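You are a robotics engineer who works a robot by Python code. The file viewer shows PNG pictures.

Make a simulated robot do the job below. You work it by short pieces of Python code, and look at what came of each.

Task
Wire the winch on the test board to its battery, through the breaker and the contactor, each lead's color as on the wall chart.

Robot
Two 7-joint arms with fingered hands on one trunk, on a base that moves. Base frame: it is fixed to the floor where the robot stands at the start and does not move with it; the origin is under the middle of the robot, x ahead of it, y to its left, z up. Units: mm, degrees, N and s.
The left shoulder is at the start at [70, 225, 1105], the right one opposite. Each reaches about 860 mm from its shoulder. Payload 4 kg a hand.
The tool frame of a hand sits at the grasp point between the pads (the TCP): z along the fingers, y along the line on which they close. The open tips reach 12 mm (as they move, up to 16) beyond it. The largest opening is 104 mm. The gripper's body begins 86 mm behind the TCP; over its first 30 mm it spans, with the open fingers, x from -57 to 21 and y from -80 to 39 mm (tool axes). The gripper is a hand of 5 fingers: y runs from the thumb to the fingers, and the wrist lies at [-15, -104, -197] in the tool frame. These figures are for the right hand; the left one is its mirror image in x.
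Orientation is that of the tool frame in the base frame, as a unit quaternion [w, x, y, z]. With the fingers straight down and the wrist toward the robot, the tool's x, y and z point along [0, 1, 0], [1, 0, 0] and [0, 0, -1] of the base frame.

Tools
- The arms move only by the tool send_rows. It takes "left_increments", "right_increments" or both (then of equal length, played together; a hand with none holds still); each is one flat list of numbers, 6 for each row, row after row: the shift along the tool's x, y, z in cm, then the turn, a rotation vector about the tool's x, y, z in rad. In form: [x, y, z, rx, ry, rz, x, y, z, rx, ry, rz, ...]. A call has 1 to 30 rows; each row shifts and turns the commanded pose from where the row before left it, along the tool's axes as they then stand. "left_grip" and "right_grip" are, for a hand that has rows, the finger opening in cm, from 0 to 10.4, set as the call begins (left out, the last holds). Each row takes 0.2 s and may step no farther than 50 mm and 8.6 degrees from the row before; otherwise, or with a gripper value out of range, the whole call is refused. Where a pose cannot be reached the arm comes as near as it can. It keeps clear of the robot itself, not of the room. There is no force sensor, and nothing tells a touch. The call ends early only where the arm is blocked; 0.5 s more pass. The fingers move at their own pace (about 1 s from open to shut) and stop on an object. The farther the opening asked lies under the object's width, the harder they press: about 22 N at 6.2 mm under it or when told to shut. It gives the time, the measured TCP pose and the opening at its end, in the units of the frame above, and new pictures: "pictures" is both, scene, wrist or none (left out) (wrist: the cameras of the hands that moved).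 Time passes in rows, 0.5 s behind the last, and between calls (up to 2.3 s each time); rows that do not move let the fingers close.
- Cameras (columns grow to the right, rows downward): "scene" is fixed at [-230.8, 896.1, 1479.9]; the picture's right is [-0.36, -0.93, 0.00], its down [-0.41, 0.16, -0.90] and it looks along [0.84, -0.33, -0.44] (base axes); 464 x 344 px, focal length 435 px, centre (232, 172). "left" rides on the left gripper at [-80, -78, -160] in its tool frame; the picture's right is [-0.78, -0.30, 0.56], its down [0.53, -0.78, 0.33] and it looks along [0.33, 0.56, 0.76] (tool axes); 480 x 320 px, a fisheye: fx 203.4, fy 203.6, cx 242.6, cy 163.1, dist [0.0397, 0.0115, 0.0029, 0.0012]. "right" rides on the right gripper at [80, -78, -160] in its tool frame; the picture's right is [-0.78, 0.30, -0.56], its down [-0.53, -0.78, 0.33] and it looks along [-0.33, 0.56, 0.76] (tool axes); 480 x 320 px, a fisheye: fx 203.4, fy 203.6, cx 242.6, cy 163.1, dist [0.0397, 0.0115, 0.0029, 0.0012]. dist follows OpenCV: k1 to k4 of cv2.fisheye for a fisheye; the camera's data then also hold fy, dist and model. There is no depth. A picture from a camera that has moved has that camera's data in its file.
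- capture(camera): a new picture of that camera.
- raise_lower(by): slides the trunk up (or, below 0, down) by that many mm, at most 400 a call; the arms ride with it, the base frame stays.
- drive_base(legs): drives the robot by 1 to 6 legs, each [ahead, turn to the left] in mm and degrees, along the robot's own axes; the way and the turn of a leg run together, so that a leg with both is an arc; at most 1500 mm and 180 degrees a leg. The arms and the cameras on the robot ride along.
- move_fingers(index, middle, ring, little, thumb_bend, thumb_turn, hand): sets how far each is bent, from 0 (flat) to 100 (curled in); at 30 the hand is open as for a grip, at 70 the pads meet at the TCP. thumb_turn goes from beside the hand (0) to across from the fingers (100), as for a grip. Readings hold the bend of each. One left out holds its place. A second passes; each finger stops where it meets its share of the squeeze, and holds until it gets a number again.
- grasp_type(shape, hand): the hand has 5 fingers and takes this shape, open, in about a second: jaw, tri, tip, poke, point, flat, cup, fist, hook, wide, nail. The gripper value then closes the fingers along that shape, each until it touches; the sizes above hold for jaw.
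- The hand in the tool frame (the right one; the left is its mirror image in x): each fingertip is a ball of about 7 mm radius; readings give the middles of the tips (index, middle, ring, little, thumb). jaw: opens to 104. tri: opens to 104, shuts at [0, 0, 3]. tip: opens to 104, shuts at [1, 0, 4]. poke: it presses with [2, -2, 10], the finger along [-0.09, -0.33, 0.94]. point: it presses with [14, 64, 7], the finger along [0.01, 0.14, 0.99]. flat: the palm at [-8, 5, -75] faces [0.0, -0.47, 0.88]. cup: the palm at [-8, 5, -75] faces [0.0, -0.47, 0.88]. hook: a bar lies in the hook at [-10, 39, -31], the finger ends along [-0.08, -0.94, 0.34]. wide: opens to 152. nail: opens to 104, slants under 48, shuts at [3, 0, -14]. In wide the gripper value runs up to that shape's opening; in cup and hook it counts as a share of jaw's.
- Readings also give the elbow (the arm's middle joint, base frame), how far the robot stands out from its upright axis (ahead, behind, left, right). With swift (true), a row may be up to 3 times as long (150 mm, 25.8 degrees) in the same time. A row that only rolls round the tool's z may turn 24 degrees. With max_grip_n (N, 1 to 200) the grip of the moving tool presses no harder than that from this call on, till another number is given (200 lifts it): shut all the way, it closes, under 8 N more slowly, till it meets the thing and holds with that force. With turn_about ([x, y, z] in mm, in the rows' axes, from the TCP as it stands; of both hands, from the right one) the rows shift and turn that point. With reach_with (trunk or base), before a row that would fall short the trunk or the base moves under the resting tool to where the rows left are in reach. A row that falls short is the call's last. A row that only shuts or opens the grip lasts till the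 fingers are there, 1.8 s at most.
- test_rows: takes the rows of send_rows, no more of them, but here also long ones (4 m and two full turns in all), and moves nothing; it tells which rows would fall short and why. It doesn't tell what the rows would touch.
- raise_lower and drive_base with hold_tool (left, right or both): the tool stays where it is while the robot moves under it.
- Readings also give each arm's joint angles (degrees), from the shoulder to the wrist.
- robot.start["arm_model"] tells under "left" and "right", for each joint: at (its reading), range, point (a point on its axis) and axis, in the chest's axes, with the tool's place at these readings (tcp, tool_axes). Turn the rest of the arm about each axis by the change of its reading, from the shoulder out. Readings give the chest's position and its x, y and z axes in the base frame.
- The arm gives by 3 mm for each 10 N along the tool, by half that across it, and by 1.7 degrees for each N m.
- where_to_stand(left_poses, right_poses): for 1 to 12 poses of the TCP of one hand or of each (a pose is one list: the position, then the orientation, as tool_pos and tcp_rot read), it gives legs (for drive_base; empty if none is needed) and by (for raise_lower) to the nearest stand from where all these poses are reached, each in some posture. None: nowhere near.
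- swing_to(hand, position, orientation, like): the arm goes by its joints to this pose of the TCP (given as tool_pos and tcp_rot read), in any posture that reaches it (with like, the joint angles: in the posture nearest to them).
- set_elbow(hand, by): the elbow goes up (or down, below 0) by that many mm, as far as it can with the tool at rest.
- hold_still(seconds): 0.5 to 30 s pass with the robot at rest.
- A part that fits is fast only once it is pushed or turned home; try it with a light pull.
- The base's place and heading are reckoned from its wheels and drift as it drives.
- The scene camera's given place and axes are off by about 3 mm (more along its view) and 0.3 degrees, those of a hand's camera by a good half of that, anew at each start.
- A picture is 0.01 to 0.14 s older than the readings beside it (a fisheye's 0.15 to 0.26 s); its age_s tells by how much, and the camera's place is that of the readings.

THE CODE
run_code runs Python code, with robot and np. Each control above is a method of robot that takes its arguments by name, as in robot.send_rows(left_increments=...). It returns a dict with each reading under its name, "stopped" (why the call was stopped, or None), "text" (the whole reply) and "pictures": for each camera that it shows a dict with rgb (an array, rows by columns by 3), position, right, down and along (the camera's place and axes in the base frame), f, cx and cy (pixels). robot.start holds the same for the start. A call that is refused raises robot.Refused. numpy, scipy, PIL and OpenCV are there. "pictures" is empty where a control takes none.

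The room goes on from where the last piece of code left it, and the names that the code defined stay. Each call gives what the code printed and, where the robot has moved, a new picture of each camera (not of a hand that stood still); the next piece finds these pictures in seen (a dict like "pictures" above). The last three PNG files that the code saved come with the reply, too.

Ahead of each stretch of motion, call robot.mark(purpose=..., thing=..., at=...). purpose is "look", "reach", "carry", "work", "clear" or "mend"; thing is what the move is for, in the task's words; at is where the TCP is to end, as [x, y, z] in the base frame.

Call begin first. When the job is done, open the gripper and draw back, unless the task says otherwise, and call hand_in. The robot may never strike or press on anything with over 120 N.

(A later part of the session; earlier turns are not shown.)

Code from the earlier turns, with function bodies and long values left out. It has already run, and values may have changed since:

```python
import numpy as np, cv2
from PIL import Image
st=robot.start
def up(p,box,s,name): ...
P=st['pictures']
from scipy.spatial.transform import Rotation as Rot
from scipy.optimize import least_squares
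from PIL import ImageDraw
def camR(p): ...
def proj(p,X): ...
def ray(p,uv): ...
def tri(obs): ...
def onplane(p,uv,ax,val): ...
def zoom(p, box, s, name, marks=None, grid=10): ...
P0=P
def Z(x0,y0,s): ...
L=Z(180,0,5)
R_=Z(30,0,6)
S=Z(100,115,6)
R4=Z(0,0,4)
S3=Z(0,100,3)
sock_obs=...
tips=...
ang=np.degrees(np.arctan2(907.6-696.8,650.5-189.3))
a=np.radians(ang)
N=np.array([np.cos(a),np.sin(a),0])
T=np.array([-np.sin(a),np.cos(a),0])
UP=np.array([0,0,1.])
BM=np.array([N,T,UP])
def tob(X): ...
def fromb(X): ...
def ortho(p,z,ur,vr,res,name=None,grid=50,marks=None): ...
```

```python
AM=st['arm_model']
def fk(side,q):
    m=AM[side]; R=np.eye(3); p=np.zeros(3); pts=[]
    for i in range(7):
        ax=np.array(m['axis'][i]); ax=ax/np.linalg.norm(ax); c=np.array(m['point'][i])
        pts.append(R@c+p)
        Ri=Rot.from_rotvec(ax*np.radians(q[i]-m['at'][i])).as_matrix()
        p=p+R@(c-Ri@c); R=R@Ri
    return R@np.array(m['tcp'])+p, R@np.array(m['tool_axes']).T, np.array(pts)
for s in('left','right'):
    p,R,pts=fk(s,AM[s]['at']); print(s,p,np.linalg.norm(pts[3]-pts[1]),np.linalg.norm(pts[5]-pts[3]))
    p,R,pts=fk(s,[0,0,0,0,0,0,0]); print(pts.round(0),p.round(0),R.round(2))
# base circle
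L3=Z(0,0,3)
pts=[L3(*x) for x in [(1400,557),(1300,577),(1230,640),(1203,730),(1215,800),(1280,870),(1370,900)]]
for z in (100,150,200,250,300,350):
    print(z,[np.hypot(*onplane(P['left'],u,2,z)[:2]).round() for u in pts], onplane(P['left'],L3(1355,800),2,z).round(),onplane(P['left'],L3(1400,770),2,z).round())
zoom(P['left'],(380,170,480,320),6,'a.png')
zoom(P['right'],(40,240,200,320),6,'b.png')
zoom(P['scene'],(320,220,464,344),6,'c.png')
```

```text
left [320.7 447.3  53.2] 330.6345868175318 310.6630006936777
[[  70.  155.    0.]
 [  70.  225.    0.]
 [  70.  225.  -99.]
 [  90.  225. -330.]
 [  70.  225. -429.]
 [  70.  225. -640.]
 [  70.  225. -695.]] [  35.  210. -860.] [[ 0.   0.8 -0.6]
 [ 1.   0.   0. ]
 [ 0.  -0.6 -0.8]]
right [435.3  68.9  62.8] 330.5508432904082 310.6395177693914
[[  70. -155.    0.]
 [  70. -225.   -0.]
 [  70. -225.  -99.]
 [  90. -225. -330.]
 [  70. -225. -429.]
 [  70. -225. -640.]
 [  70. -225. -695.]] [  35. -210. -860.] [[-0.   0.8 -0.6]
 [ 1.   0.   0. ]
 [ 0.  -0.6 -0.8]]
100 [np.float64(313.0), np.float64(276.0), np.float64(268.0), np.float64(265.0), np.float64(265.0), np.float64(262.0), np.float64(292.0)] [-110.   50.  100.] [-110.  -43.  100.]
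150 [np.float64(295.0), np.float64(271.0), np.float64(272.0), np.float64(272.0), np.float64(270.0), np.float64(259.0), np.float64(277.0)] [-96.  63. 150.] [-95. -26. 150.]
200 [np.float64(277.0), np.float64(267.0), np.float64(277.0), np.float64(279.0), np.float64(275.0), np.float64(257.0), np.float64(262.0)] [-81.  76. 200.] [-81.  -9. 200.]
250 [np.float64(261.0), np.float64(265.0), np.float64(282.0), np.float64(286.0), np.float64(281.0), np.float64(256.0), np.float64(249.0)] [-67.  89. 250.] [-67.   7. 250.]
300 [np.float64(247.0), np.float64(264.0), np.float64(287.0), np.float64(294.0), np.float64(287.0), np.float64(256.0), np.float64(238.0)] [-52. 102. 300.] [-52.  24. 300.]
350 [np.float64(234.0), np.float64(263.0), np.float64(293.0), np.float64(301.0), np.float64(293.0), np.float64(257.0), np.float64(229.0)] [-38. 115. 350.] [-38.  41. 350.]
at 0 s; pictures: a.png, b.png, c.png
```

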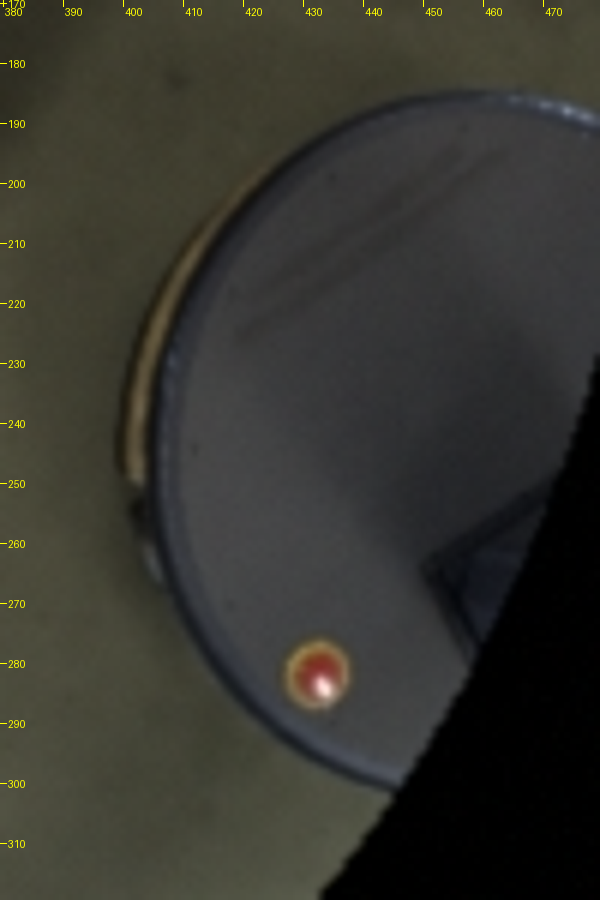

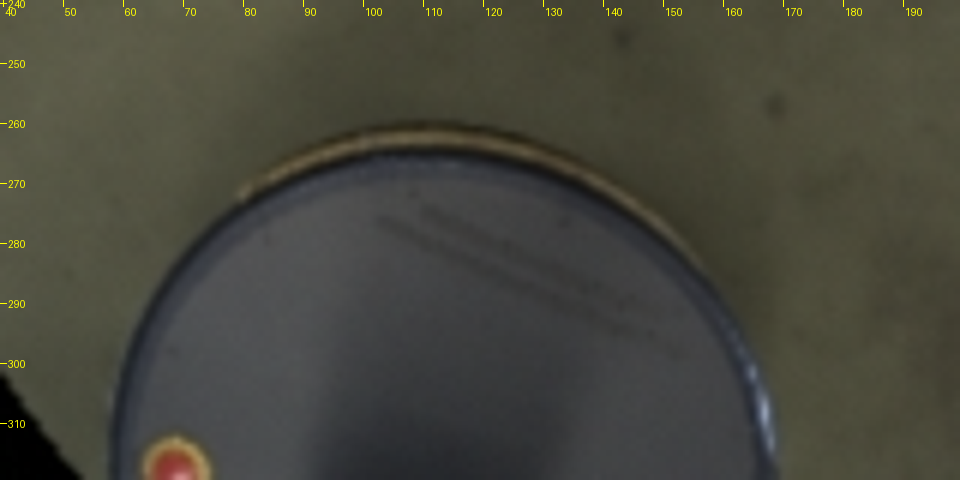

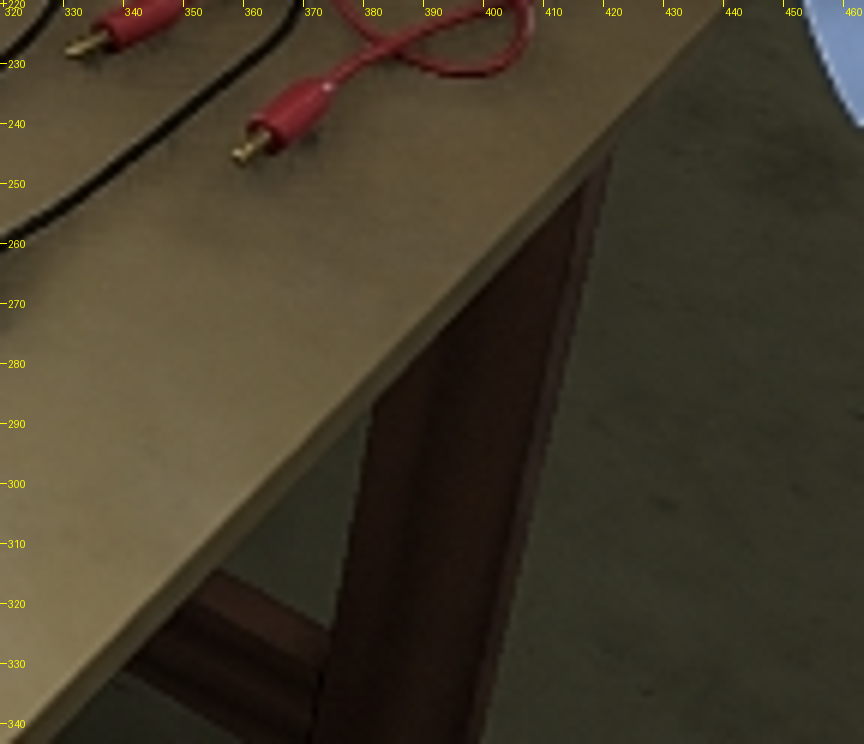

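```python
def Rz(d): return Rot.from_euler('z',d,degrees=True).as_matrix()
def toolR(side,phi,tilt=45,pitch=0):
    # board frame; plug points along heading phi, toward the little-finger side
    t=np.radians(tilt); f=np.array([1,0,0.]); up=np.array([0,0,1.])
    z=np.sin(t)*f-np.cos(t)*up; m=np.cos(t)*f+np.sin(t)*up
    x=-m if side=='right' else m
    y=np.cross(z,x)
    return Rz(phi)@np.array([x,y,z]).T
def ik(side,p,R,q0,w=0.02,qref=None):
    rg=np.array(AM[side]['range']); q0=np.clip(q0,rg[:,0]+1,rg[:,1]-1)
    qr=q0 if qref is None else qref
    def f(q):
        pp,RR,pts=fk(side,q)
        return np.r_[pp-p,300*Rot.from_matrix(RR@R.T).as_rotvec(),w*(q-qr)]
    r=least_squares(f,q0,bounds=(rg[:,0],rg[:,1]),max_nfev=60)
    return r.x,np.linalg.norm(r.fun[:6])
def chestpose(stand,p,R):
    u,v,h,z=stand; Q=Rz(h); return Q.T@(np.array(p)-np.array([u,v,z])),Q.T@R
for o in [(405,300),(398,340),(420,250),(372,340)]:
    oo,d=ray(P['scene'],o); 
    print([tob(oo+d*(uu-oo@N)/(d@N)).round() for uu in (470,500,530)])
for c,o in [('right',R4(660,875)),('left',L3(1180,455)),('left',L3(930,810)),('right',R4(90,805))]:
    print(c,tob(onplane(P[c],o,2,0)).round())
SV={'bat-':513.5,'bat+':433.3,'in':302,'out':242.8,'c+':138,'c-':88,'cA':38,'cB':-12,'mB':-205,'mA':-265}
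tasks=[('right','ins '+k,(879,SV[k],916),0) for k in('out','c+','cA','cB','mB','mA')]+[('left','ins '+k,(879,SV[k],916),0) for k in('bat-','bat+','in','c-','cA')]
tasks+=[('right','blue1',(792,130,872),-78),('right','blue2',(733,114,872),-75),('right','redB1',(705,-140,872),-30),('right','redB2',(650,-205,872),-45),
('right','y1',(795,468,872),15),('left','y1',(795,468,872),15),('left','y2',(775,522,872),20),('left','blk1',(632,258,872),90),('left','blk2',(573,240,872),90),('left','redA1',(617,38,872),78),('left','redA2',(535,55,872),88)]
qn=np.array([40,50,-30,70,0,0,0.])
import time
def evalstand(stand,tilt=45):
    for s,n,p,phi in tasks:
        pc,Rc=chestpose(stand,p,toolR(s,phi,tilt))
        q,e=ik(s,pc,Rc,qn)
        print(s,n,q.round(),round(e,1),'elb',fk(s,q)[2][3].round())
t0=time.time();evalstand((220,130,0,1180));print(time.time()-t0)
```

```text
[array([ 470., -111.,  613.]), array([ 500., -211.,  529.]), array([ 530., -311.,  444.])]
[array([ 470., -131.,  443.]), array([ 500., -233.,  342.]), array([ 530., -334.,  241.])]
[array([ 470., -142.,  770.]), array([ 500., -245.,  701.]), array([ 530., -348.,  631.])]
[array([470.,  78., 604.]), array([500.,  -4., 519.]), array([530., -85., 434.])]
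right [ 533. -310.    0.]
left [ 541. -299.    0.]
left [532. 612.   0.]
right [531. 581.   0.]
right ins out [ 61.   7. -67.  76.  42. -46. -41.] 0.0 elb [ 361. -249. -154.]
right ins c+ [ 61.  24. -68.  87.  52. -42. -45.] 0.0 elb [ 344. -344. -142.]
right ins cA [ 58.  37. -64.  92.  65. -40. -58.] 0.0 elb [ 307. -411. -136.]
right ins cB [ 54.  42. -57.  92.  72. -42. -68.] 0.0 elb [ 284. -433. -143.]
right ins mB [ 68.  62. -78.  79. -55.  37.  66.] 0.0 elb [ 232. -507.  -61.]
right ins mA [ 65.  63. -72.  70. -50.  46.  56.] 0.0 elb [ 223. -510.  -66.]
left ins bat- [ 65.  63. -73.  72. -51.  44.  58.] 0.0 elb [224. 510. -65.]
left ins bat+ [ 71.  61. -82.  82. -59.  33.  72.] 0.0 elb [240. 503. -56.]
left ins in [ 106.   41. -135.   91.   10.    5.   31.] 0.0 elb [322. 431.  57.]
left ins c- [ 61.  19. -67.  84.  48. -44. -43.] 0.0 elb [ 351.  314. -149.]
left ins cA [ 62.  12. -70.  79.  44. -44. -39.] 0.0 elb [ 363.  273. -145.]
right blue1 [  40.  -11.  -54.   78.  -30. -101.   16.] 0.0 elb [ 284. -149. -240.]
right blue2 [  26.  -10.  -51.   95.  -41. -102.    6.] 0.0 elb [ 222. -155. -285.]
right redB1 [ 21.  71. -48. 130.  13. -43.   1.] 0.0 elb [ 125. -532. -109.]
right redB2 [ 11.  84. -48. 138.  -4. -51.  28.] 0.0 elb [  93. -551.  -48.]
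right y1 [ 69. -23. -90.  44.  58. -27. -45.] 4.1 elb [ 345.  -78. -108.]
left y1 [ 30.  70. -46. 104.  78. -25. -68.] 0.0 elb [ 145.  530. -101.]
left y2 [ 22.  77. -41. 104.  83. -20. -70.] 0.1 elb [116. 544. -73.]
left blk1 [   7.   -4.  -44.  118.  -58. -108.   -0.] 0.0 elb [ 123.  186. -324.]
left blk2 [  -4.   -8.  -49.  123.  -70. -107.   -2.] 0.0 elb [  59.  162. -324.]
left redA1 [  20.  -23.  -66.   87.  -51. -115.   16.] 1.6 elb [ 179.   79. -276.]
left redA2 [   0.  -23.  -68.   97.  -73. -115.   15.] 22.9 elb [  80.   79. -296.]
3.196876049041748
at 0 s; pictures: none, as the robot has not moved
```

```python
_A={s:(np.array(AM[s]['axis'])/np.linalg.norm(AM[s]['axis'],axis=1)[:,None],np.array(AM[s]['point']),np.array(AM[s]['at']),np.array(AM[s]['tcp']),np.array(AM[s]['tool_axes']).T,np.array(AM[s]['range'])) for s in AM}
def skew(a): return np.array([[0,-a[2],a[1]],[a[2],0,-a[0]],[-a[1],a[0],0]])
_K={s:[(skew(a),skew(a)@skew(a)) for a in _A[s][0]] for s in AM}
def fkj(side,q):
    ax,pt,at,tcp,R0,rg=_A[side]; R=np.eye(3); p=np.zeros(3); pts=np.zeros((7,3)); axs=np.zeros((7,3))
    d=np.radians(np.array(q)-at); sn=np.sin(d); cs=1-np.cos(d); I=np.eye(3)
    for i in range(7):
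        pts[i]=R@pt[i]+p; axs[i]=R@ax[i]; K,K2=_K[side][i]
        R=R@(I+sn[i]*K+cs[i]*K2); p=pts[i]-R@pt[i]
    e=R@tcp+p
    J=np.r_[np.cross(axs,e-pts).T,300*axs.T]*np.pi/180
    return e,R@R0,pts,J
def ik2(side,p,R,q0,it=80,center=0.3):
    rg=_A[side][5]; mid=rg.mean(1); half=(rg[:,1]-rg[:,0])/2; q=np.array(q0,float)
    for k in range(it):
        e,RR,pts,J=fkj(side,q)
        err=np.r_[p-e,300*Rot.from_matrix(R@RR.T).as_rotvec()]
        Jp=J.T@np.linalg.inv(J@J.T+0.05*np.eye(6))
        dq=Jp@err
        if k<it-10:
            x=(q-mid)/half; g=-center*x**7*30-center*x*3
            dq+=g-Jp@(J@g)
        m=np.abs(dq).max()
        if m>15: dq*=15/m
        q=np.clip(q+dq,rg[:,0],rg[:,1])
    e,RR,pts,J=fkj(side,q)
    err=np.linalg.norm(np.r_[p-e,300*Rot.from_matrix(R@RR.T).as_rotvec()])
    return q,err,np.minimum(q-rg[:,0],rg[:,1]-q).min()
seeds=[np.array(x,float) for x in([60,50,-60,80,-50,30,50],[40,20,-60,90,0,-60,0],[70,60,-100,90,-60,-60,30],[60,40,-20,90,90,-60,0])]
def best(side,stand,p,R):
    pc,Rc=chestpose(stand,p,R); out=[]
    for s0 in seeds:
        q,e,m=ik2(side,pc,Rc,s0,it=50); out.append((m if e<1 else -e,q))
    return max(out,key=lambda x:x[0])
t0=time.time()
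print([n for s,n,p,phi in tasks])
for stand in [(220,130,0,1105),(220,130,0,1250),(220,130,0,1330),(260,100,0,1300),(220,80,-15,1250),(220,130,15,1250),(180,130,0,1200)]:
    print(stand,[int(best(s,stand,p,toolR(s,phi))[0]) for s,n,p,phi in tasks])
print(time.time()-t0)
```

```text
['ins out', 'ins c+', 'ins cA', 'ins cB', 'ins mB', 'ins mA', 'ins bat-', 'ins bat+', 'ins in', 'ins c-', 'ins cA', 'blue1', 'blue2', 'redB1', 'redB2', 'y1', 'y1', 'y2', 'blk1', 'blk2', 'redA1', 'redA2']
(220, 130, 0, 1105) [34, 50, 49, 49, 61, 62, 63, 58, 49, 45, 37, 15, 14, 7, -10, 1, 35, 34, 13, 15, -14, -51]
(220, 130, 0, 1250) [31, 46, 58, 58, 70, 61, 63, 67, 58, 42, 34, 17, 16, 22, 15, -88, 47, 47, 18, 16, 3, -11]
(220, 130, 0, 1330) [26, 43, 48, 52, 58, 47, 50, 63, 55, 38, 30, 15, 21, 34, 28, -208, 60, 59, 22, 20, 5, 1]
(260, 100, 0, 1300) [27, 44, 54, 53, 63, 70, 62, 67, 55, 47, 40, 14, 16, 23, 17, -161, 50, 51, 24, 23, 7, 3]
(220, 80, -15, 1250) [-45, 16, 30, 37, 53, 50, 63, 63, 49, 46, 49, -133, 0, 30, 21, -356, 47, 49, 18, 14, 11, 4]
(220, 130, 15, 1250) [53, 47, 44, 45, 60, 65, 42, 53, 45, 19, 11, 18, 19, 15, 10, 19, 59, 58, 16, 15, -60, -31]
(180, 130, 0, 1200) [28, 42, 55, 61, 63, 53, 55, 67, 63, 39, 32, 18, 15, 22, 14, -128, 50, 49, 14, 11, 2, -28]
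14.48946738243103
at 0 s; pictures: none, as the robot has not moved
```

```python
tk=[t for t in tasks if t[0]=='right']+[('right','y2',(775,522,872),20),('left','ins cA',(879,38,916),0),('left','y2',(775,522,872),20)]
print([n for s,n,p,phi in tk])
for stand in [(240,112,25,1105),(240,112,25,1180),(260,121,25,1150),(260,95,20,1150),(250,144,30,1150),(260,70,15,1105),(260,121,25,1220)]:
    print(stand,[int(best(s,stand,p,toolR(s,phi,42))[0]) for s,n,p,phi in tk])
def quat(R):
    q=Rot.from_matrix(R).as_quat(); return [float(q[3]),float(q[0]),float(q[1]),float(q[2])]
def pose7(side,p,phi,tilt=42): return [float(x) for x in fromb(p)]+quat(BM.T@toolR(side,phi,tilt))
r=robot.where_to_stand(right_poses=[pose7(s,p,phi) for s,n,p,phi in tk if s=='right'])
print(r['text'])
```

```text
['ins out', 'ins c+', 'ins cA', 'ins cB', 'ins mB', 'ins mA', 'blue1', 'blue2', 'redB1', 'redB2', 'y1', 'y2', 'ins cA', 'y2']
(240, 112, 25, 1105) [36, 28, 25, 26, 37, 35, 10, 10, -64, -104, 35, 26, 4, 54]
(240, 112, 25, 1180) [39, 31, 28, 29, 44, 41, 14, 13, 0, -30, 33, 25, 3, 59]
(260, 121, 25, 1150) [33, 24, 22, 23, 38, 36, 12, 12, -43, -69, 36, 27, 5, 51]
(260, 95, 20, 1150) [41, 30, 26, 26, 39, 42, 11, 11, -64, -112, 24, 15, 16, 50]
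(250, 144, 30, 1150) [28, 22, 22, 24, 32, 31, 14, 13, -7, -19, 47, 39, -99, 56]
(260, 70, 15, 1105) [47, 35, 29, 28, 37, 44, 13, 13, -106, -209, 12, 1, 28, 47]
(260, 121, 25, 1220) [37, 29, 27, 28, 45, 42, 16, 16, 4, 2, 34, 25, 4, 57]
legs: [[0.0, 59.0], [437.3, 0.0], [0.0, -44.0]]
by: 0.0
at 0 s; pictures: scene
```

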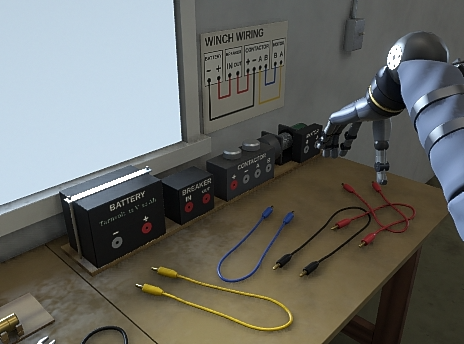

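```python
def show(r,keys=None):
    for k in (keys or ['stopped','t','left_tool_pos','left_tcp_rot','left_opening','left_joint angles','right_tool_pos','right_tcp_rot','right_opening','right_joint angles','robot x, y, heading','chest position']):
        if k in r: print(k,r[k])
robot.mark(purpose='reach',thing='blue lead',at=[float(x) for x in fromb((792,130,872))])
r=robot.drive_base(legs=[[0,44.6],[250,0]])
show(r); print(r['stands out']); last=r
```

```text
stopped None
t 4.5
left_tool_pos [89.0, 719.2, 1158.9]
left_tcp_rot [0.0, 0.383, 0.924, 0.0]
left_opening 103.8
left_joint angles [58.3, 117.6, -19.7, 115.7, 114.9, -82.6, 14.2]
right_tool_pos [437.1, 531.8, 1167.3]
right_tcp_rot [0.0, 0.384, 0.923, 0.001]
right_opening 103.8
right_joint angles [121.0, 6.6, -74.5, 95.0, -94.8, 105.2, -93.0]
robot x, y, heading [174.6, 176.8, 45.0]
chest position [178.2, 175.1, 1104.2]
[510.0, 270.0, 594.0, 308.0]
at 4 s; pictures: scene, right, left
```

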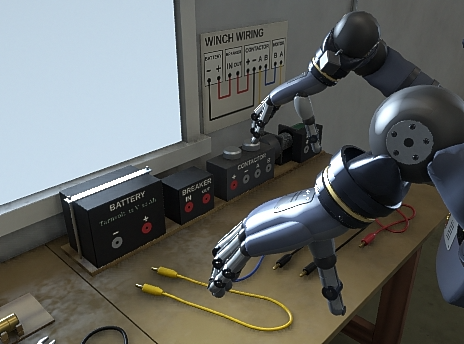

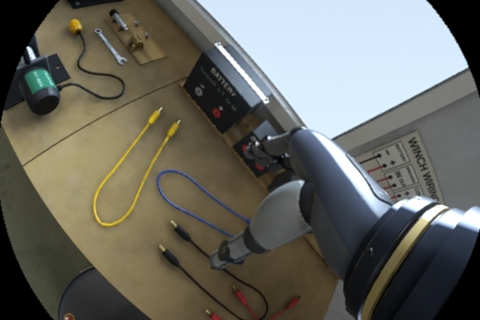

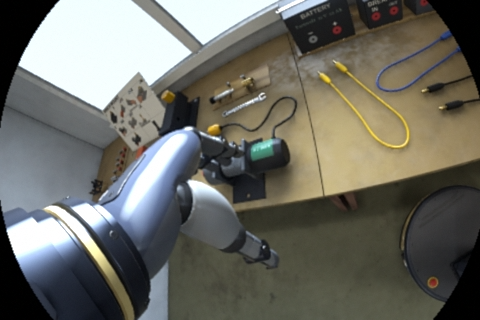

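```python
P1=dict(seen)
r=robot.grasp_type(shape='tip',hand='right')
r=robot.grasp_type(shape='tip',hand='left')
print(r['text']); last=r
```

```text
t: 6.4
left_tool_pos: [89.0, 718.9, 1158.2]
left_tcp_rot: [0.0, 0.383, 0.924, 0.0]
left_opening: 97.4
left_shape: tip
left_bend: [31.0, 92.0, 93.0, 93.0, 33.0, 97.0]
left_fingertips: [[0.5, 58.0, 2.3], [9.1, -2.8, -45.4], [25.5, -7.4, -52.1], [36.6, -9.1, -58.0], [-0.6, -58.6, 1.6]]
left_joint angles: [58.3, 117.6, -19.7, 115.7, 114.8, -82.6, 14.2]
left_elbow: [-224.1, 509.9, 1199.2]
right_tool_pos: [437.3, 531.8, 1167.4]
right_tcp_rot: [0.0, 0.384, 0.923, 0.001]
right_opening: 97.7
right_shape: tip
right_bend: [31.0, 93.0, 95.0, 96.0, 30.0, 97.0]
right_fingertips: [[0.4, 57.9, 1.7], [-8.9, -3.1, -47.6], [-24.5, -7.5, -55.1], [-35.3, -7.9, -61.5], [0.0, -60.1, 2.3]]
right_joint angles: [121.0, 6.6, -74.6, 95.0, -94.8, 105.2, -93.0]
right_elbow: [595.9, 251.7, 1279.9]
trunk travel left (down, up): [-600.0, 340.0]
robot x, y, heading: [174.6, 176.7, 45.0]
stands out: [502.0, 270.0, 594.0, 308.0]
chest position: [178.9, 175.4, 1104.7]
chest axes: [[0.7084, 0.7058, -0.0001], [-0.7058, 0.7084, -0.0002], [-0.0001, 0.0002, 1.0]]
at 6 s; pictures: scene, right, left
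```

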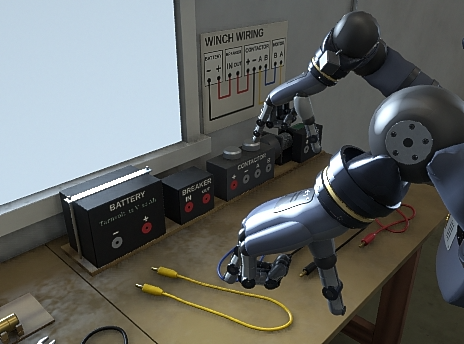

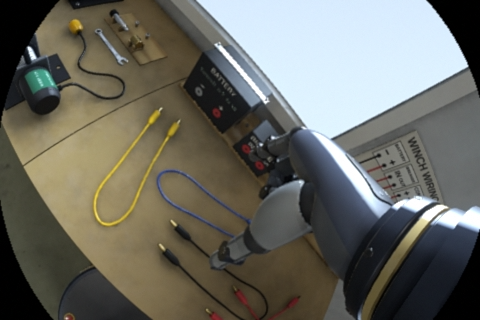

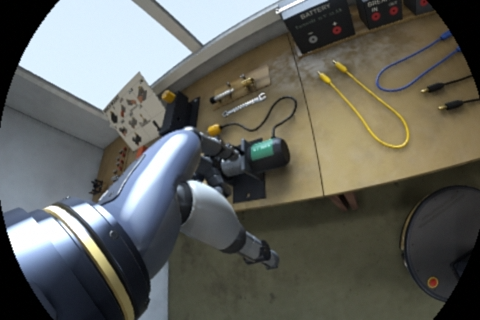

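```python
P1=dict(seen)
def rectface(p,c,half=25,res=0.25):
    g=np.arange(-half,half+1e-6,res); V,Zz=np.meshgrid(-g,-g)
    X=fromb(np.c_[np.full(V.size,c[0]),c[1]+V.ravel(),c[2]+Zz.ravel()])
    uv=proj(p,X).astype(np.float32)
    return cv2.remap(p['rgb'],uv[:,0].reshape(V.shape),uv[:,1].reshape(V.shape),cv2.INTER_CUBIC)
rows=[]
for p in (P0['scene'],P0['right'],P0['left'],P1['right'],P1['left']):
    rows.append(np.hstack([rectface(p,(904,v,916),25,0.4) for v in SV.values()]))
Image.fromarray(np.vstack(rows)).save('a.png')
zoom(P1['scene'],(190,130,400,330),5,'b.png')
zoom(P1['right'],(170,110,330,290),6,'c.png')
```

```text
at 6 s; pictures: a.png, b.png, c.png
```

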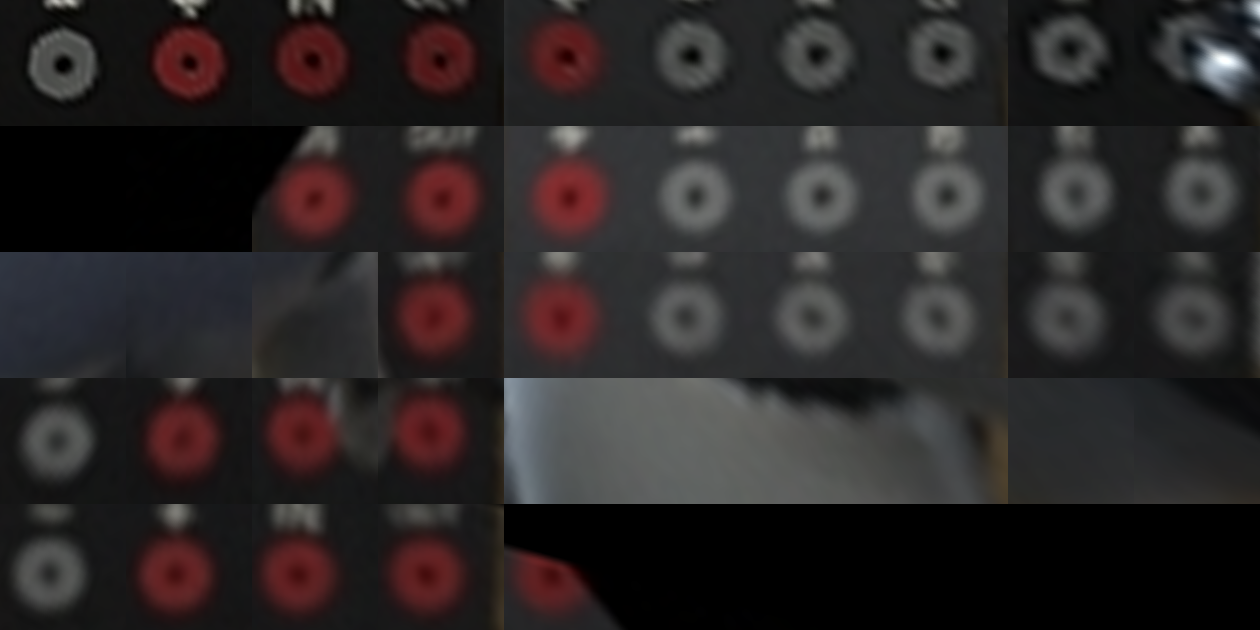

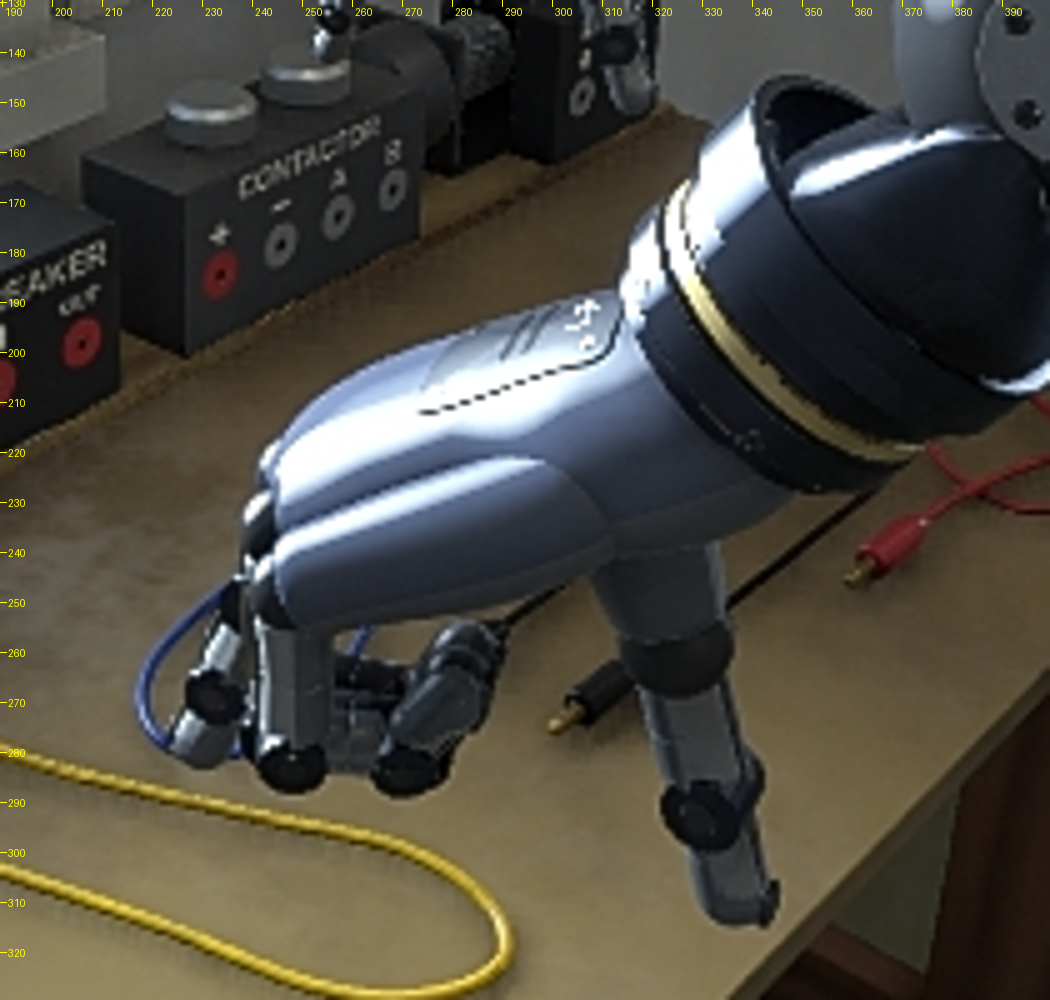

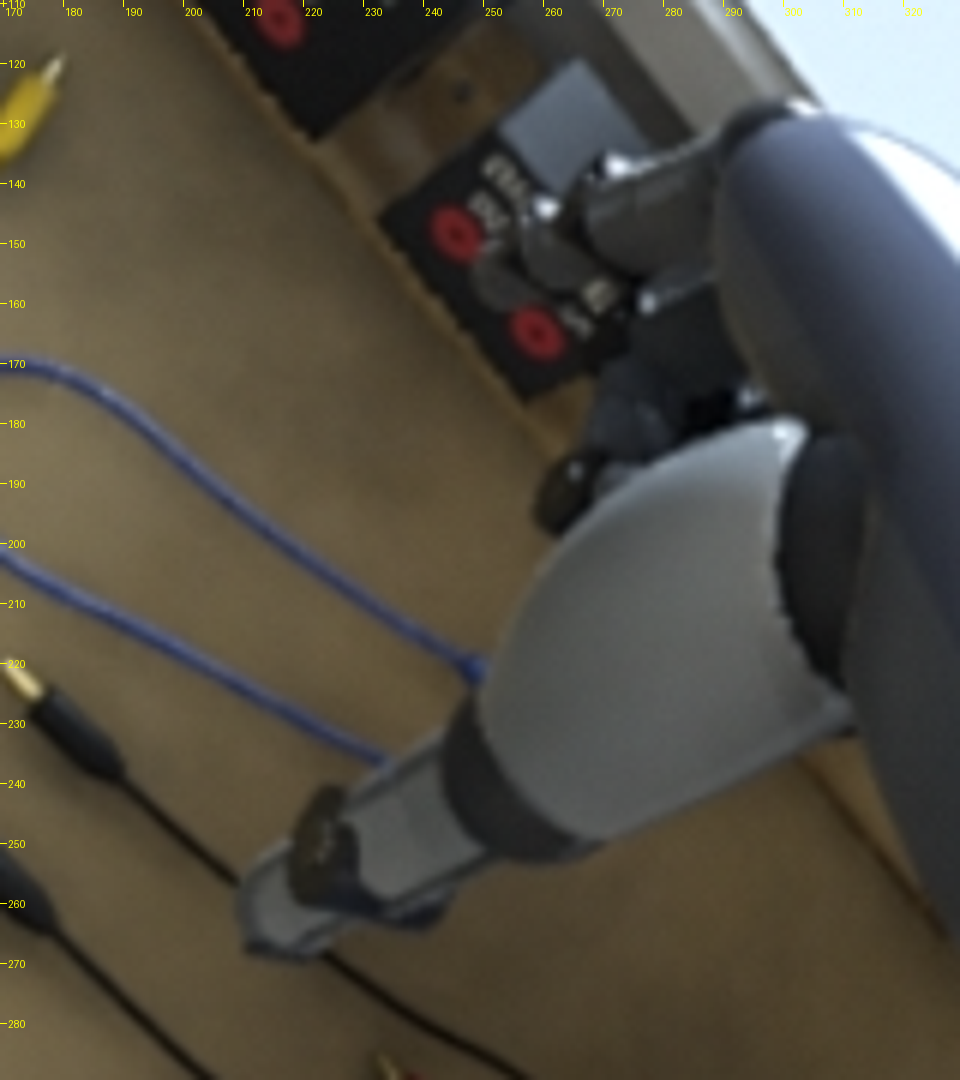

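```python
from scipy.ndimage import gaussian_filter
SN=list(SV)
CAL={'cam':{c:np.zeros(6) for c in('scene','left','right')},'stand':{0:np.zeros(3),1:np.zeros(3)},'sv':np.array([SV[k] for k in SN],float),'sz':916.}
STAND=1
def standT(s,cal=None):
    d=(cal or CAL)['stand'][s]; Q=Rz(d[2]); c=np.array([700,100,0.])
    return Q@BM, c-Q@c+np.array([d[0],d[1],0])     # board = A@base + b
def bp(p,cam,s=None,cal=None,extra=None):
    cal=cal or CAL; s=STAND if s is None else s
    A,b=standT(0 if cam=='scene' else s,cal); e=cal['cam'][cam]
    if extra is not None: e=e+extra
    R=camR(p); u_,_,vt=np.linalg.svd(R); R=u_@vt
    pos=np.array(p['position'],float)+R.T@e[:3]; R=Rot.from_rotvec(np.radians(e[3:])).as_matrix()@R
    q=dict(p); q['position']=A@pos+b; R=R@A.T; q['right'],q['down'],q['along']=R; q['cam']=cam
    return q
def sock(k,cal=None):
    cal=cal or CAL; return np.array([904.,cal['sv'][SN.index(k)],cal['sz']])
def rectf(q,c,half=25,res=0.25):
    g=np.arange(-half,half+1e-6,res); V,Zz=np.meshgrid(-g,-g)
    X=np.c_[np.full(V.size,c[0]),c[1]+V.ravel(),c[2]+Zz.ravel()]
    uv=proj(q,X).astype(np.float32)
    return cv2.remap(q['rgb'],uv[:,0].reshape(V.shape),uv[:,1].reshape(V.shape),cv2.INTER_CUBIC)
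def findring(q,k,search=8):
    c=sock(k); res=0.25; h=17
    uv=proj(q,c)
    if not(8<uv[0]<q['rgb'].shape[1]-8 and 8<uv[1]<q['rgb'].shape[0]-8) or (c-q['position'])@q['along']<50: return None,0,None
    im=rectf(q,c,h+search,res)[:,:,0].astype(np.float32)
    g=np.arange(-h,h+1e-6,res); rr=np.hypot(*np.meshgrid(g,g))
    px=np.linalg.norm(c-q['position'])/q['f']
    t=gaussian_filter(((rr<14)&(rr>4)).astype(np.float32),px*(0.5 if q['cam']=='scene' else 0.9)/res)
    m=cv2.matchTemplate(im,t,cv2.TM_CCOEFF_NORMED); iy,ix=np.unravel_index(m.argmax(),m.shape)
    if min(iy,ix)==0 or max(iy,ix)==m.shape[0]-1: return None,0,None
    sx=0.5*(m[iy,ix-1]-m[iy,ix+1])/(m[iy,ix-1]-2*m[iy,ix]+m[iy,ix+1]); sy=0.5*(m[iy-1,ix]-m[iy+1,ix])/(m[iy-1,ix]-2*m[iy,ix]+m[iy+1,ix])
    off=np.array([0,search-(ix+sx)*res,search-(iy+sy)*res])
    return proj(q,c+off),float(m.max()),off
OBS=[]
def addpic(p,cam,s=None,thr=0.88,skip=(),verbose=True,search=8):
    s=STAND if s is None else s; q=bp(p,cam,s); o={}; txt=[]
    for k in SN:
        if k in skip: continue
        uv,sc,off=findring(q,k,search)
        if sc>thr: o[k]=uv; txt.append(f"{k}({off[1]:.1f},{off[2]:.1f};{sc:.2f})")
    if o: OBS.append((cam,s,{a:b for a,b in p.items()},o))
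    if verbose: print(cam,' '.join(txt))
def BA(verbose=True):
    global CAL
    sts=sorted(CAL['stand']); n=len(OBS)
    def unpack(x):
        cal={'cam':{c:x[6*i:6*i+6] for i,c in enumerate(('scene','left','right'))},'stand':{s:x[18+3*i:21+3*i] for i,s in enumerate(sts)}}
        j=18+3*len(sts); cal['sv']=x[j:j+10]; cal['sz']=x[j+10]; return cal,x[j+11:].reshape(n,6)
    sig=np.array([.25,.25,.25,.05,.05,.05])
    def f(x,split=False):
        cal,ex=unpack(x); r=[]
        for (cam,s,p,o),e in zip(OBS,ex):
            q=bp(p,cam,s,cal,e if cam!='scene' else None)
            r.append((np.atleast_2d(proj(q,[sock(k,cal) for k in o]))-np.array(list(o.values()))).ravel()/0.12)
        if split: return r
        r.append((ex/sig).ravel())
        r.append(cal['cam']['scene']/np.array([3,3,5,.3,.3,.3]))
        for c in('left','right'): r.append(cal['cam'][c]/np.array([1.7,1.7,2.5,.17,.17,.17]))
        for a,b in zip(sts[:-1],sts[1:]): r.append((cal['stand'][b]-cal['stand'][a])/np.array([6,6,.6]))
        r.append([(cal['sv'][5]-88)/0.01]); r.append((cal['sv']-np.array(list(SV.values())))/20)
        r.append((np.diff(cal['sv'][4:8])+50)/0.2)
        return np.concatenate(r)
    x0=np.r_[np.concatenate([CAL['cam'][c] for c in('scene','left','right')]),np.concatenate([CAL['stand'][s] for s in sts]),CAL['sv'],CAL['sz'],np.zeros(6*n)]
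    R=least_squares(f,x0,loss='soft_l1',f_scale=2.5,max_nfev=15)
    CAL,ex=unpack(R.x.copy())
    if verbose:
        print({k:v.round(2).tolist() for k,v in CAL['cam'].items()}); print({k:v.round(2).tolist() for k,v in CAL['stand'].items()}); print(CAL['sv'].round(1),round(CAL['sz'],2))
        print('rms px',[round(float(np.sqrt(np.mean(a**2))*0.12),2) for a in f(R.x,True)])
for c in('scene','left','right'): addpic(P0[c],c,0)
for c in('left','right'): addpic(P1[c],c,1)
BA()
```

```text
scene bat-(-0.0,-0.5;0.98) bat+(-0.1,0.1;0.99) in(1.1,1.2;0.98) out(0.2,1.8;0.97) c+(0.5,2.7;0.97) c-(0.7,3.1;0.96) cA(1.0,3.5;0.96) cB(1.1,3.9;0.96) mB(0.7,5.4;0.97)
left out(2.4,-0.6;0.98) c+(2.5,-0.9;0.98) c-(2.6,-0.9;0.98) cA(2.9,-1.0;0.98) cB(2.5,-1.2;0.97) mB(1.5,-1.1;0.98) mA(1.7,-1.2;0.99)
right in(0.0,-4.1;0.98) out(-1.0,-3.4;0.99) c+(-1.2,-3.2;0.99) c-(-1.1,-2.9;0.97) cA(-1.0,-2.8;0.97) cB(-0.8,-2.7;0.96) mB(-1.9,-1.5;0.98) mA(-1.6,-1.3;0.99)
left bat-(5.3,-2.8;0.99) bat+(5.3,-3.0;0.99) in(6.7,-3.0;0.99) out(5.7,-3.1;0.99)
right bat-(2.2,-0.2;0.99) bat+(2.6,1.0;0.97) in(3.9,3.4;0.90) out(5.0,3.9;0.96)
{'scene': [-0.15, 0.05, 1.22, 0.22, 0.05, -0.22], 'left': [0.04, -1.13, 0.05, 0.06, -0.15, 0.16], 'right': [-1.14, 0.46, -1.52, -0.03, 0.07, -0.13]}
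{0: [-1.24, -0.6, -0.16], 1: [-5.1, -1.91, -0.52]}
[ 514.3  434.   303.2  243.1  138.    88.    38.   -12.1 -207.1 -267.2] 913.19
rms px [0.03, 0.03, 0.03, 0.06, 0.1]
at 6 s; pictures: none, as the robot has not moved
```

```python
def orth(q,z,c,half=(45,45),res=0.2,grid=10,marks=None):
    us=np.arange(c[0]+half[0],c[0]-half[0],-res); vs=np.arange(c[1]+half[1],c[1]-half[1],-res)
    V,U=np.meshgrid(vs,us); uv=proj(q,np.c_[U.ravel(),V.ravel(),np.full(U.size,z)]).astype(np.float32)
    im=Image.fromarray(cv2.remap(q['rgb'],uv[:,0].reshape(U.shape),uv[:,1].reshape(U.shape),cv2.INTER_CUBIC)); d=ImageDraw.Draw(im)
    for v in range(int(-(-vs[-1]//grid)*grid),int(vs[0]),grid):
        x=(vs[0]-v)/res; d.line([x,0,x,6],fill='yellow'); d.text((x+2,6),str(v),fill='yellow')
    for u in range(int(-(-us[-1]//grid)*grid),int(us[0]),grid):
        y=(us[0]-u)/res; d.line([0,y,6,y],fill='yellow'); d.text((8,y-5),str(u),fill='yellow')
    if marks is not None:
        for m in np.atleast_2d(marks):
            x=(vs[0]-m[1])/res;y=(us[0]-m[0])/res
            d.line([x-4,y,x+4,y],fill='cyan'); d.line([x,y-4,x,y+4],fill='cyan')
    return np.array(im)
def tile(ims,name,n=3):
    h=max(i.shape[0] for i in ims); w=max(i.shape[1] for i in ims)
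    ims=[np.pad(i,((0,h-i.shape[0]+2),(0,w-i.shape[1]+2),(0,0))) for i in ims]
    while len(ims)%n: ims.append(np.zeros_like(ims[0]))
    Image.fromarray(np.vstack([np.hstack(ims[i:i+n]) for i in range(0,len(ims),n)])).save(name)
Q0={c:bp(P0[c],c,0) for c in P0}; Q1={c:bp(P1[c],c,1) for c in P1}
for k,o in tips.items():
    X,r=tri([(Q0[c],uv) for c,uv in o.items()]); print(k,X.round(1),r.round(1))
tile([orth(q,867,(762,118),(55,55),0.25) for q in (Q0['scene'],Q0['right'],Q0['left'],Q1['left'])],'a.png',2)
tile([orth(q,867,(602,258),(55,55),0.25) for q in (Q0['scene'],Q0['right'],Q0['left'],Q1['left'],Q1['right'])],'b.png',3)
tile([orth(q,867,(785,498),(55,55),0.25) for q in (Q0['scene'],Q1['left'],Q1['right'])],'c.png',3)
```

```text
blue1 [802.2  92.2 866.5] [-0.1 -0.1 -0.  -0.1  0.3  0.1]
blue2 [743.2  76.3 867.8] [-0.1 -0.2  0.   0.1  0.1  0.1]
blk1 [630.1 300.4 867.4] [ 0.  -0.3  0.4 -0.1  0.   0.7]
blk2 [573.3 280.3 867.9] [-0.1 -0.1  0.1 -0.3  0.3  0.3]
redA1 [624.3  77.1 866.9] [-0.1  0.1 -0.1 -0.4  0.6 -0. ]
redA2 [535.9  95.  865.9] [-0.1 -0.1  0.1 -0.3  0.4  0.4]
redB1 [ 734.3 -157.   865.9] [ 0.1  0.   0.  -0.2  0.1  0.1]
redB2 [ 672.1 -228.9  868.8] [ 0.   0.1 -0.  -0.1  0.  -0.1]
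at 6 s; pictures: a.png, b.png, c.png
```

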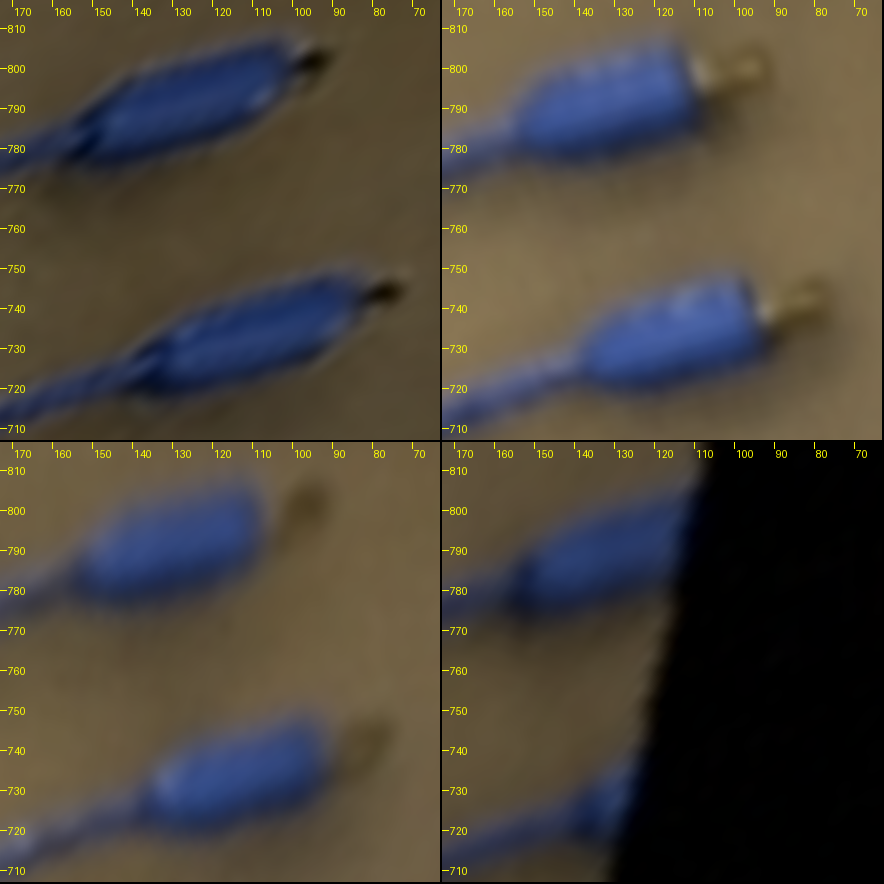

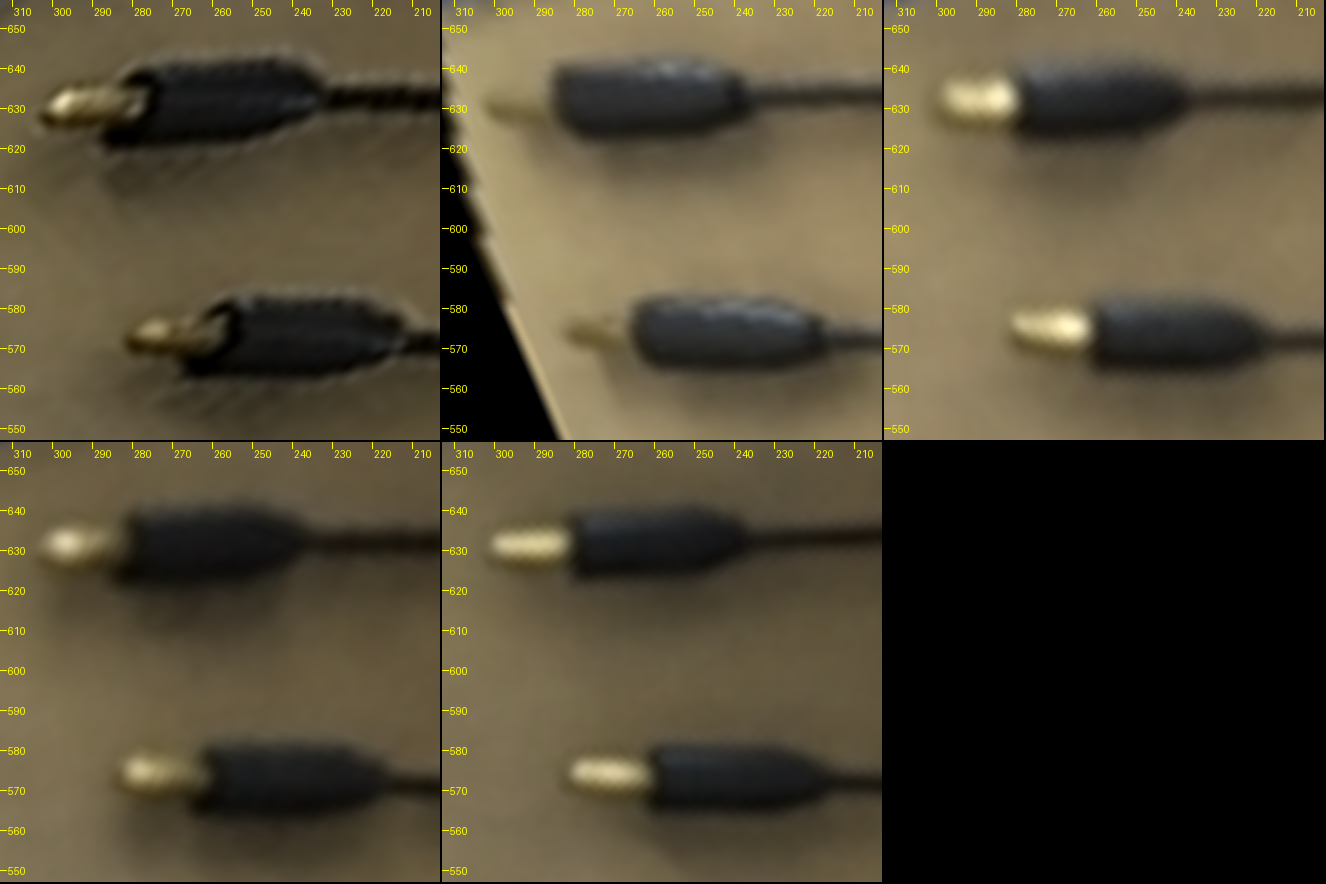

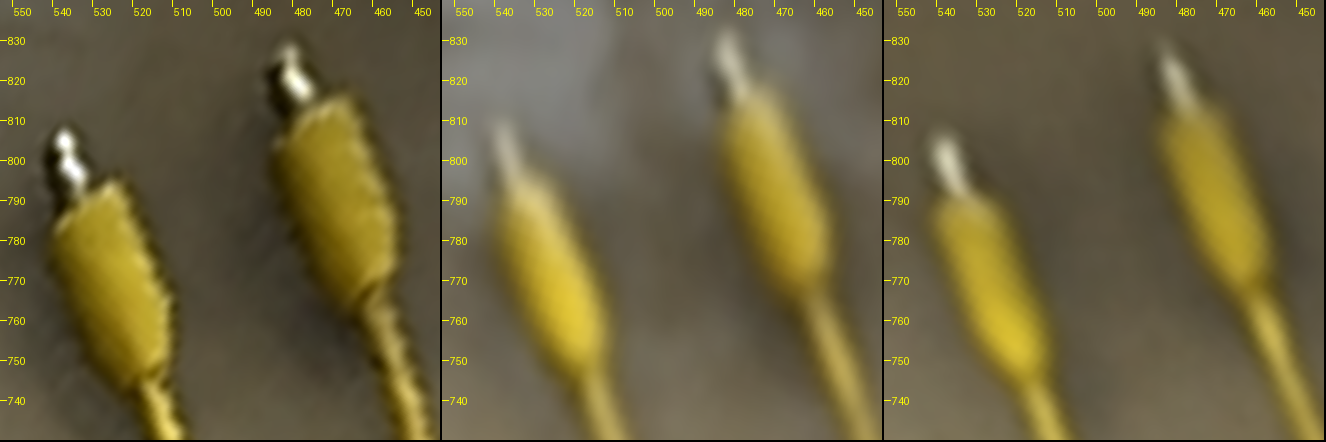

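```python
def q2R(q): return Rot.from_quat([q[1],q[2],q[3],q[0]]).as_matrix()
def tool(side,r=None):
    r=r or last; A,b=standT(STAND)
    return A@np.array(r[side+'_tool_pos'])+b, A@q2R(r[side+'_tcp_rot'])
def tobase(p,R=None):
    A,b=standT(STAND); pb=[float(x) for x in A.T@(np.array(p,float)-b)]
    return pb if R is None else (pb,quat(A.T@R))
def curstand(r=None):
    r=r or last; A,b=standT(STAND); c=A@np.array(r['chest position'])+b; x=A@np.array(r['chest axes'][0])
    return (c[0],c[1],np.degrees(np.arctan2(x[1],x[0])),c[2])
print(curstand())
TILT=40
def dirv(phi): return np.array([np.cos(np.radians(phi)),np.sin(np.radians(phi)),0])
tk=[('right','ins '+k,sock(k)-[22,0,0],0) for k in('out','c+','cA','cB','mB','mA')]+[('right','blue1',(790,132,868),-72),('right','blue2',(731,117,868),-73.6),('right','redB1',(698,-136,868),-30),('right','redB2',(642,-199,868),-45),('right','y1',(790,468,868),20),('right','y2',(768,523,868),20),('left','y2',(768,523,868),20),('left','ins cA',sock('cA')-[22,0,0],0)]
cs=curstand()
print([t[1] for t in tk])
for z in (1105,1200,1260,1300):
    print(z,[int(best(s,cs[:3]+(z,),p,toolR(s,phi,TILT))[0]) for s,n,p,phi in tk])
for s,n,p,phi in tk:
    m,q=best(s,cs[:3]+(1260,),p,toolR(s,phi,TILT)); print(s,n,round(m),q.round())
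```

```text
(np.float64(230.40318159399277), np.float64(87.48054502761903), np.float64(19.808823869445554), np.float64(1104.6999999999998))
['ins out', 'ins c+', 'ins cA', 'ins cB', 'ins mB', 'ins mA', 'blue1', 'blue2', 'redB1', 'redB2', 'y1', 'y2', 'y2', 'ins cA']
1105 [49, 38, 33, 32, 45, 47, 14, 13, -70, -157, 23, 12, 55, 13]
1200 [53, 42, 37, 37, 49, 53, 15, 15, 3, -22, 21, 9, 62, 11]
1260 [53, 47, 42, 42, 54, 59, 19, 18, 11, 7, 17, 4, 65, 8]
1300 [51, 52, 47, 47, 59, 64, 23, 21, 18, 14, 14, -66, 66, 5]
right ins out 54 [ 66.  31. -88.  86.  32. -36.  -5.]
right ins c+ 47 [ 37.  39. -48.  97.  40. -45. -39.]
right ins cA 43 [ 44.  60. -63. 101.  52. -29. -37.]
right ins cB 42 [ 44.  67. -65. 102.  62. -23. -45.]
right ins mB 55 [  -7.   54.   13.   89.   92.  -54. -104.]
right ins mA 59 [ 25.  88. -57.  81. -17.  32.  34.]
right blue1 20 [ 22.   2. -40.  91. -36. -95.  19.]
right blue2 19 [ 11.  -2. -36. 101. -47. -96.  14.]
right redB1 12 [ 38.  87. -97. 132. -29. -49.  56.]
right redB2 7 [ 28.  91. -99. 137. -36. -65.  70.]
right y1 18 [ 65.  -5. -92.  49.  54. -23. -35.]
right y2 4 [ 62. -19. -85.  31.  60. -22. -49.]
left y2 66 [  47.   45.  -62.   75.   98.  -34. -100.]
left ins cA 9 [ 62. -14. -77.  46.  72. -34. -74.]
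at 6 s; pictures: none, as the robot has not moved
```

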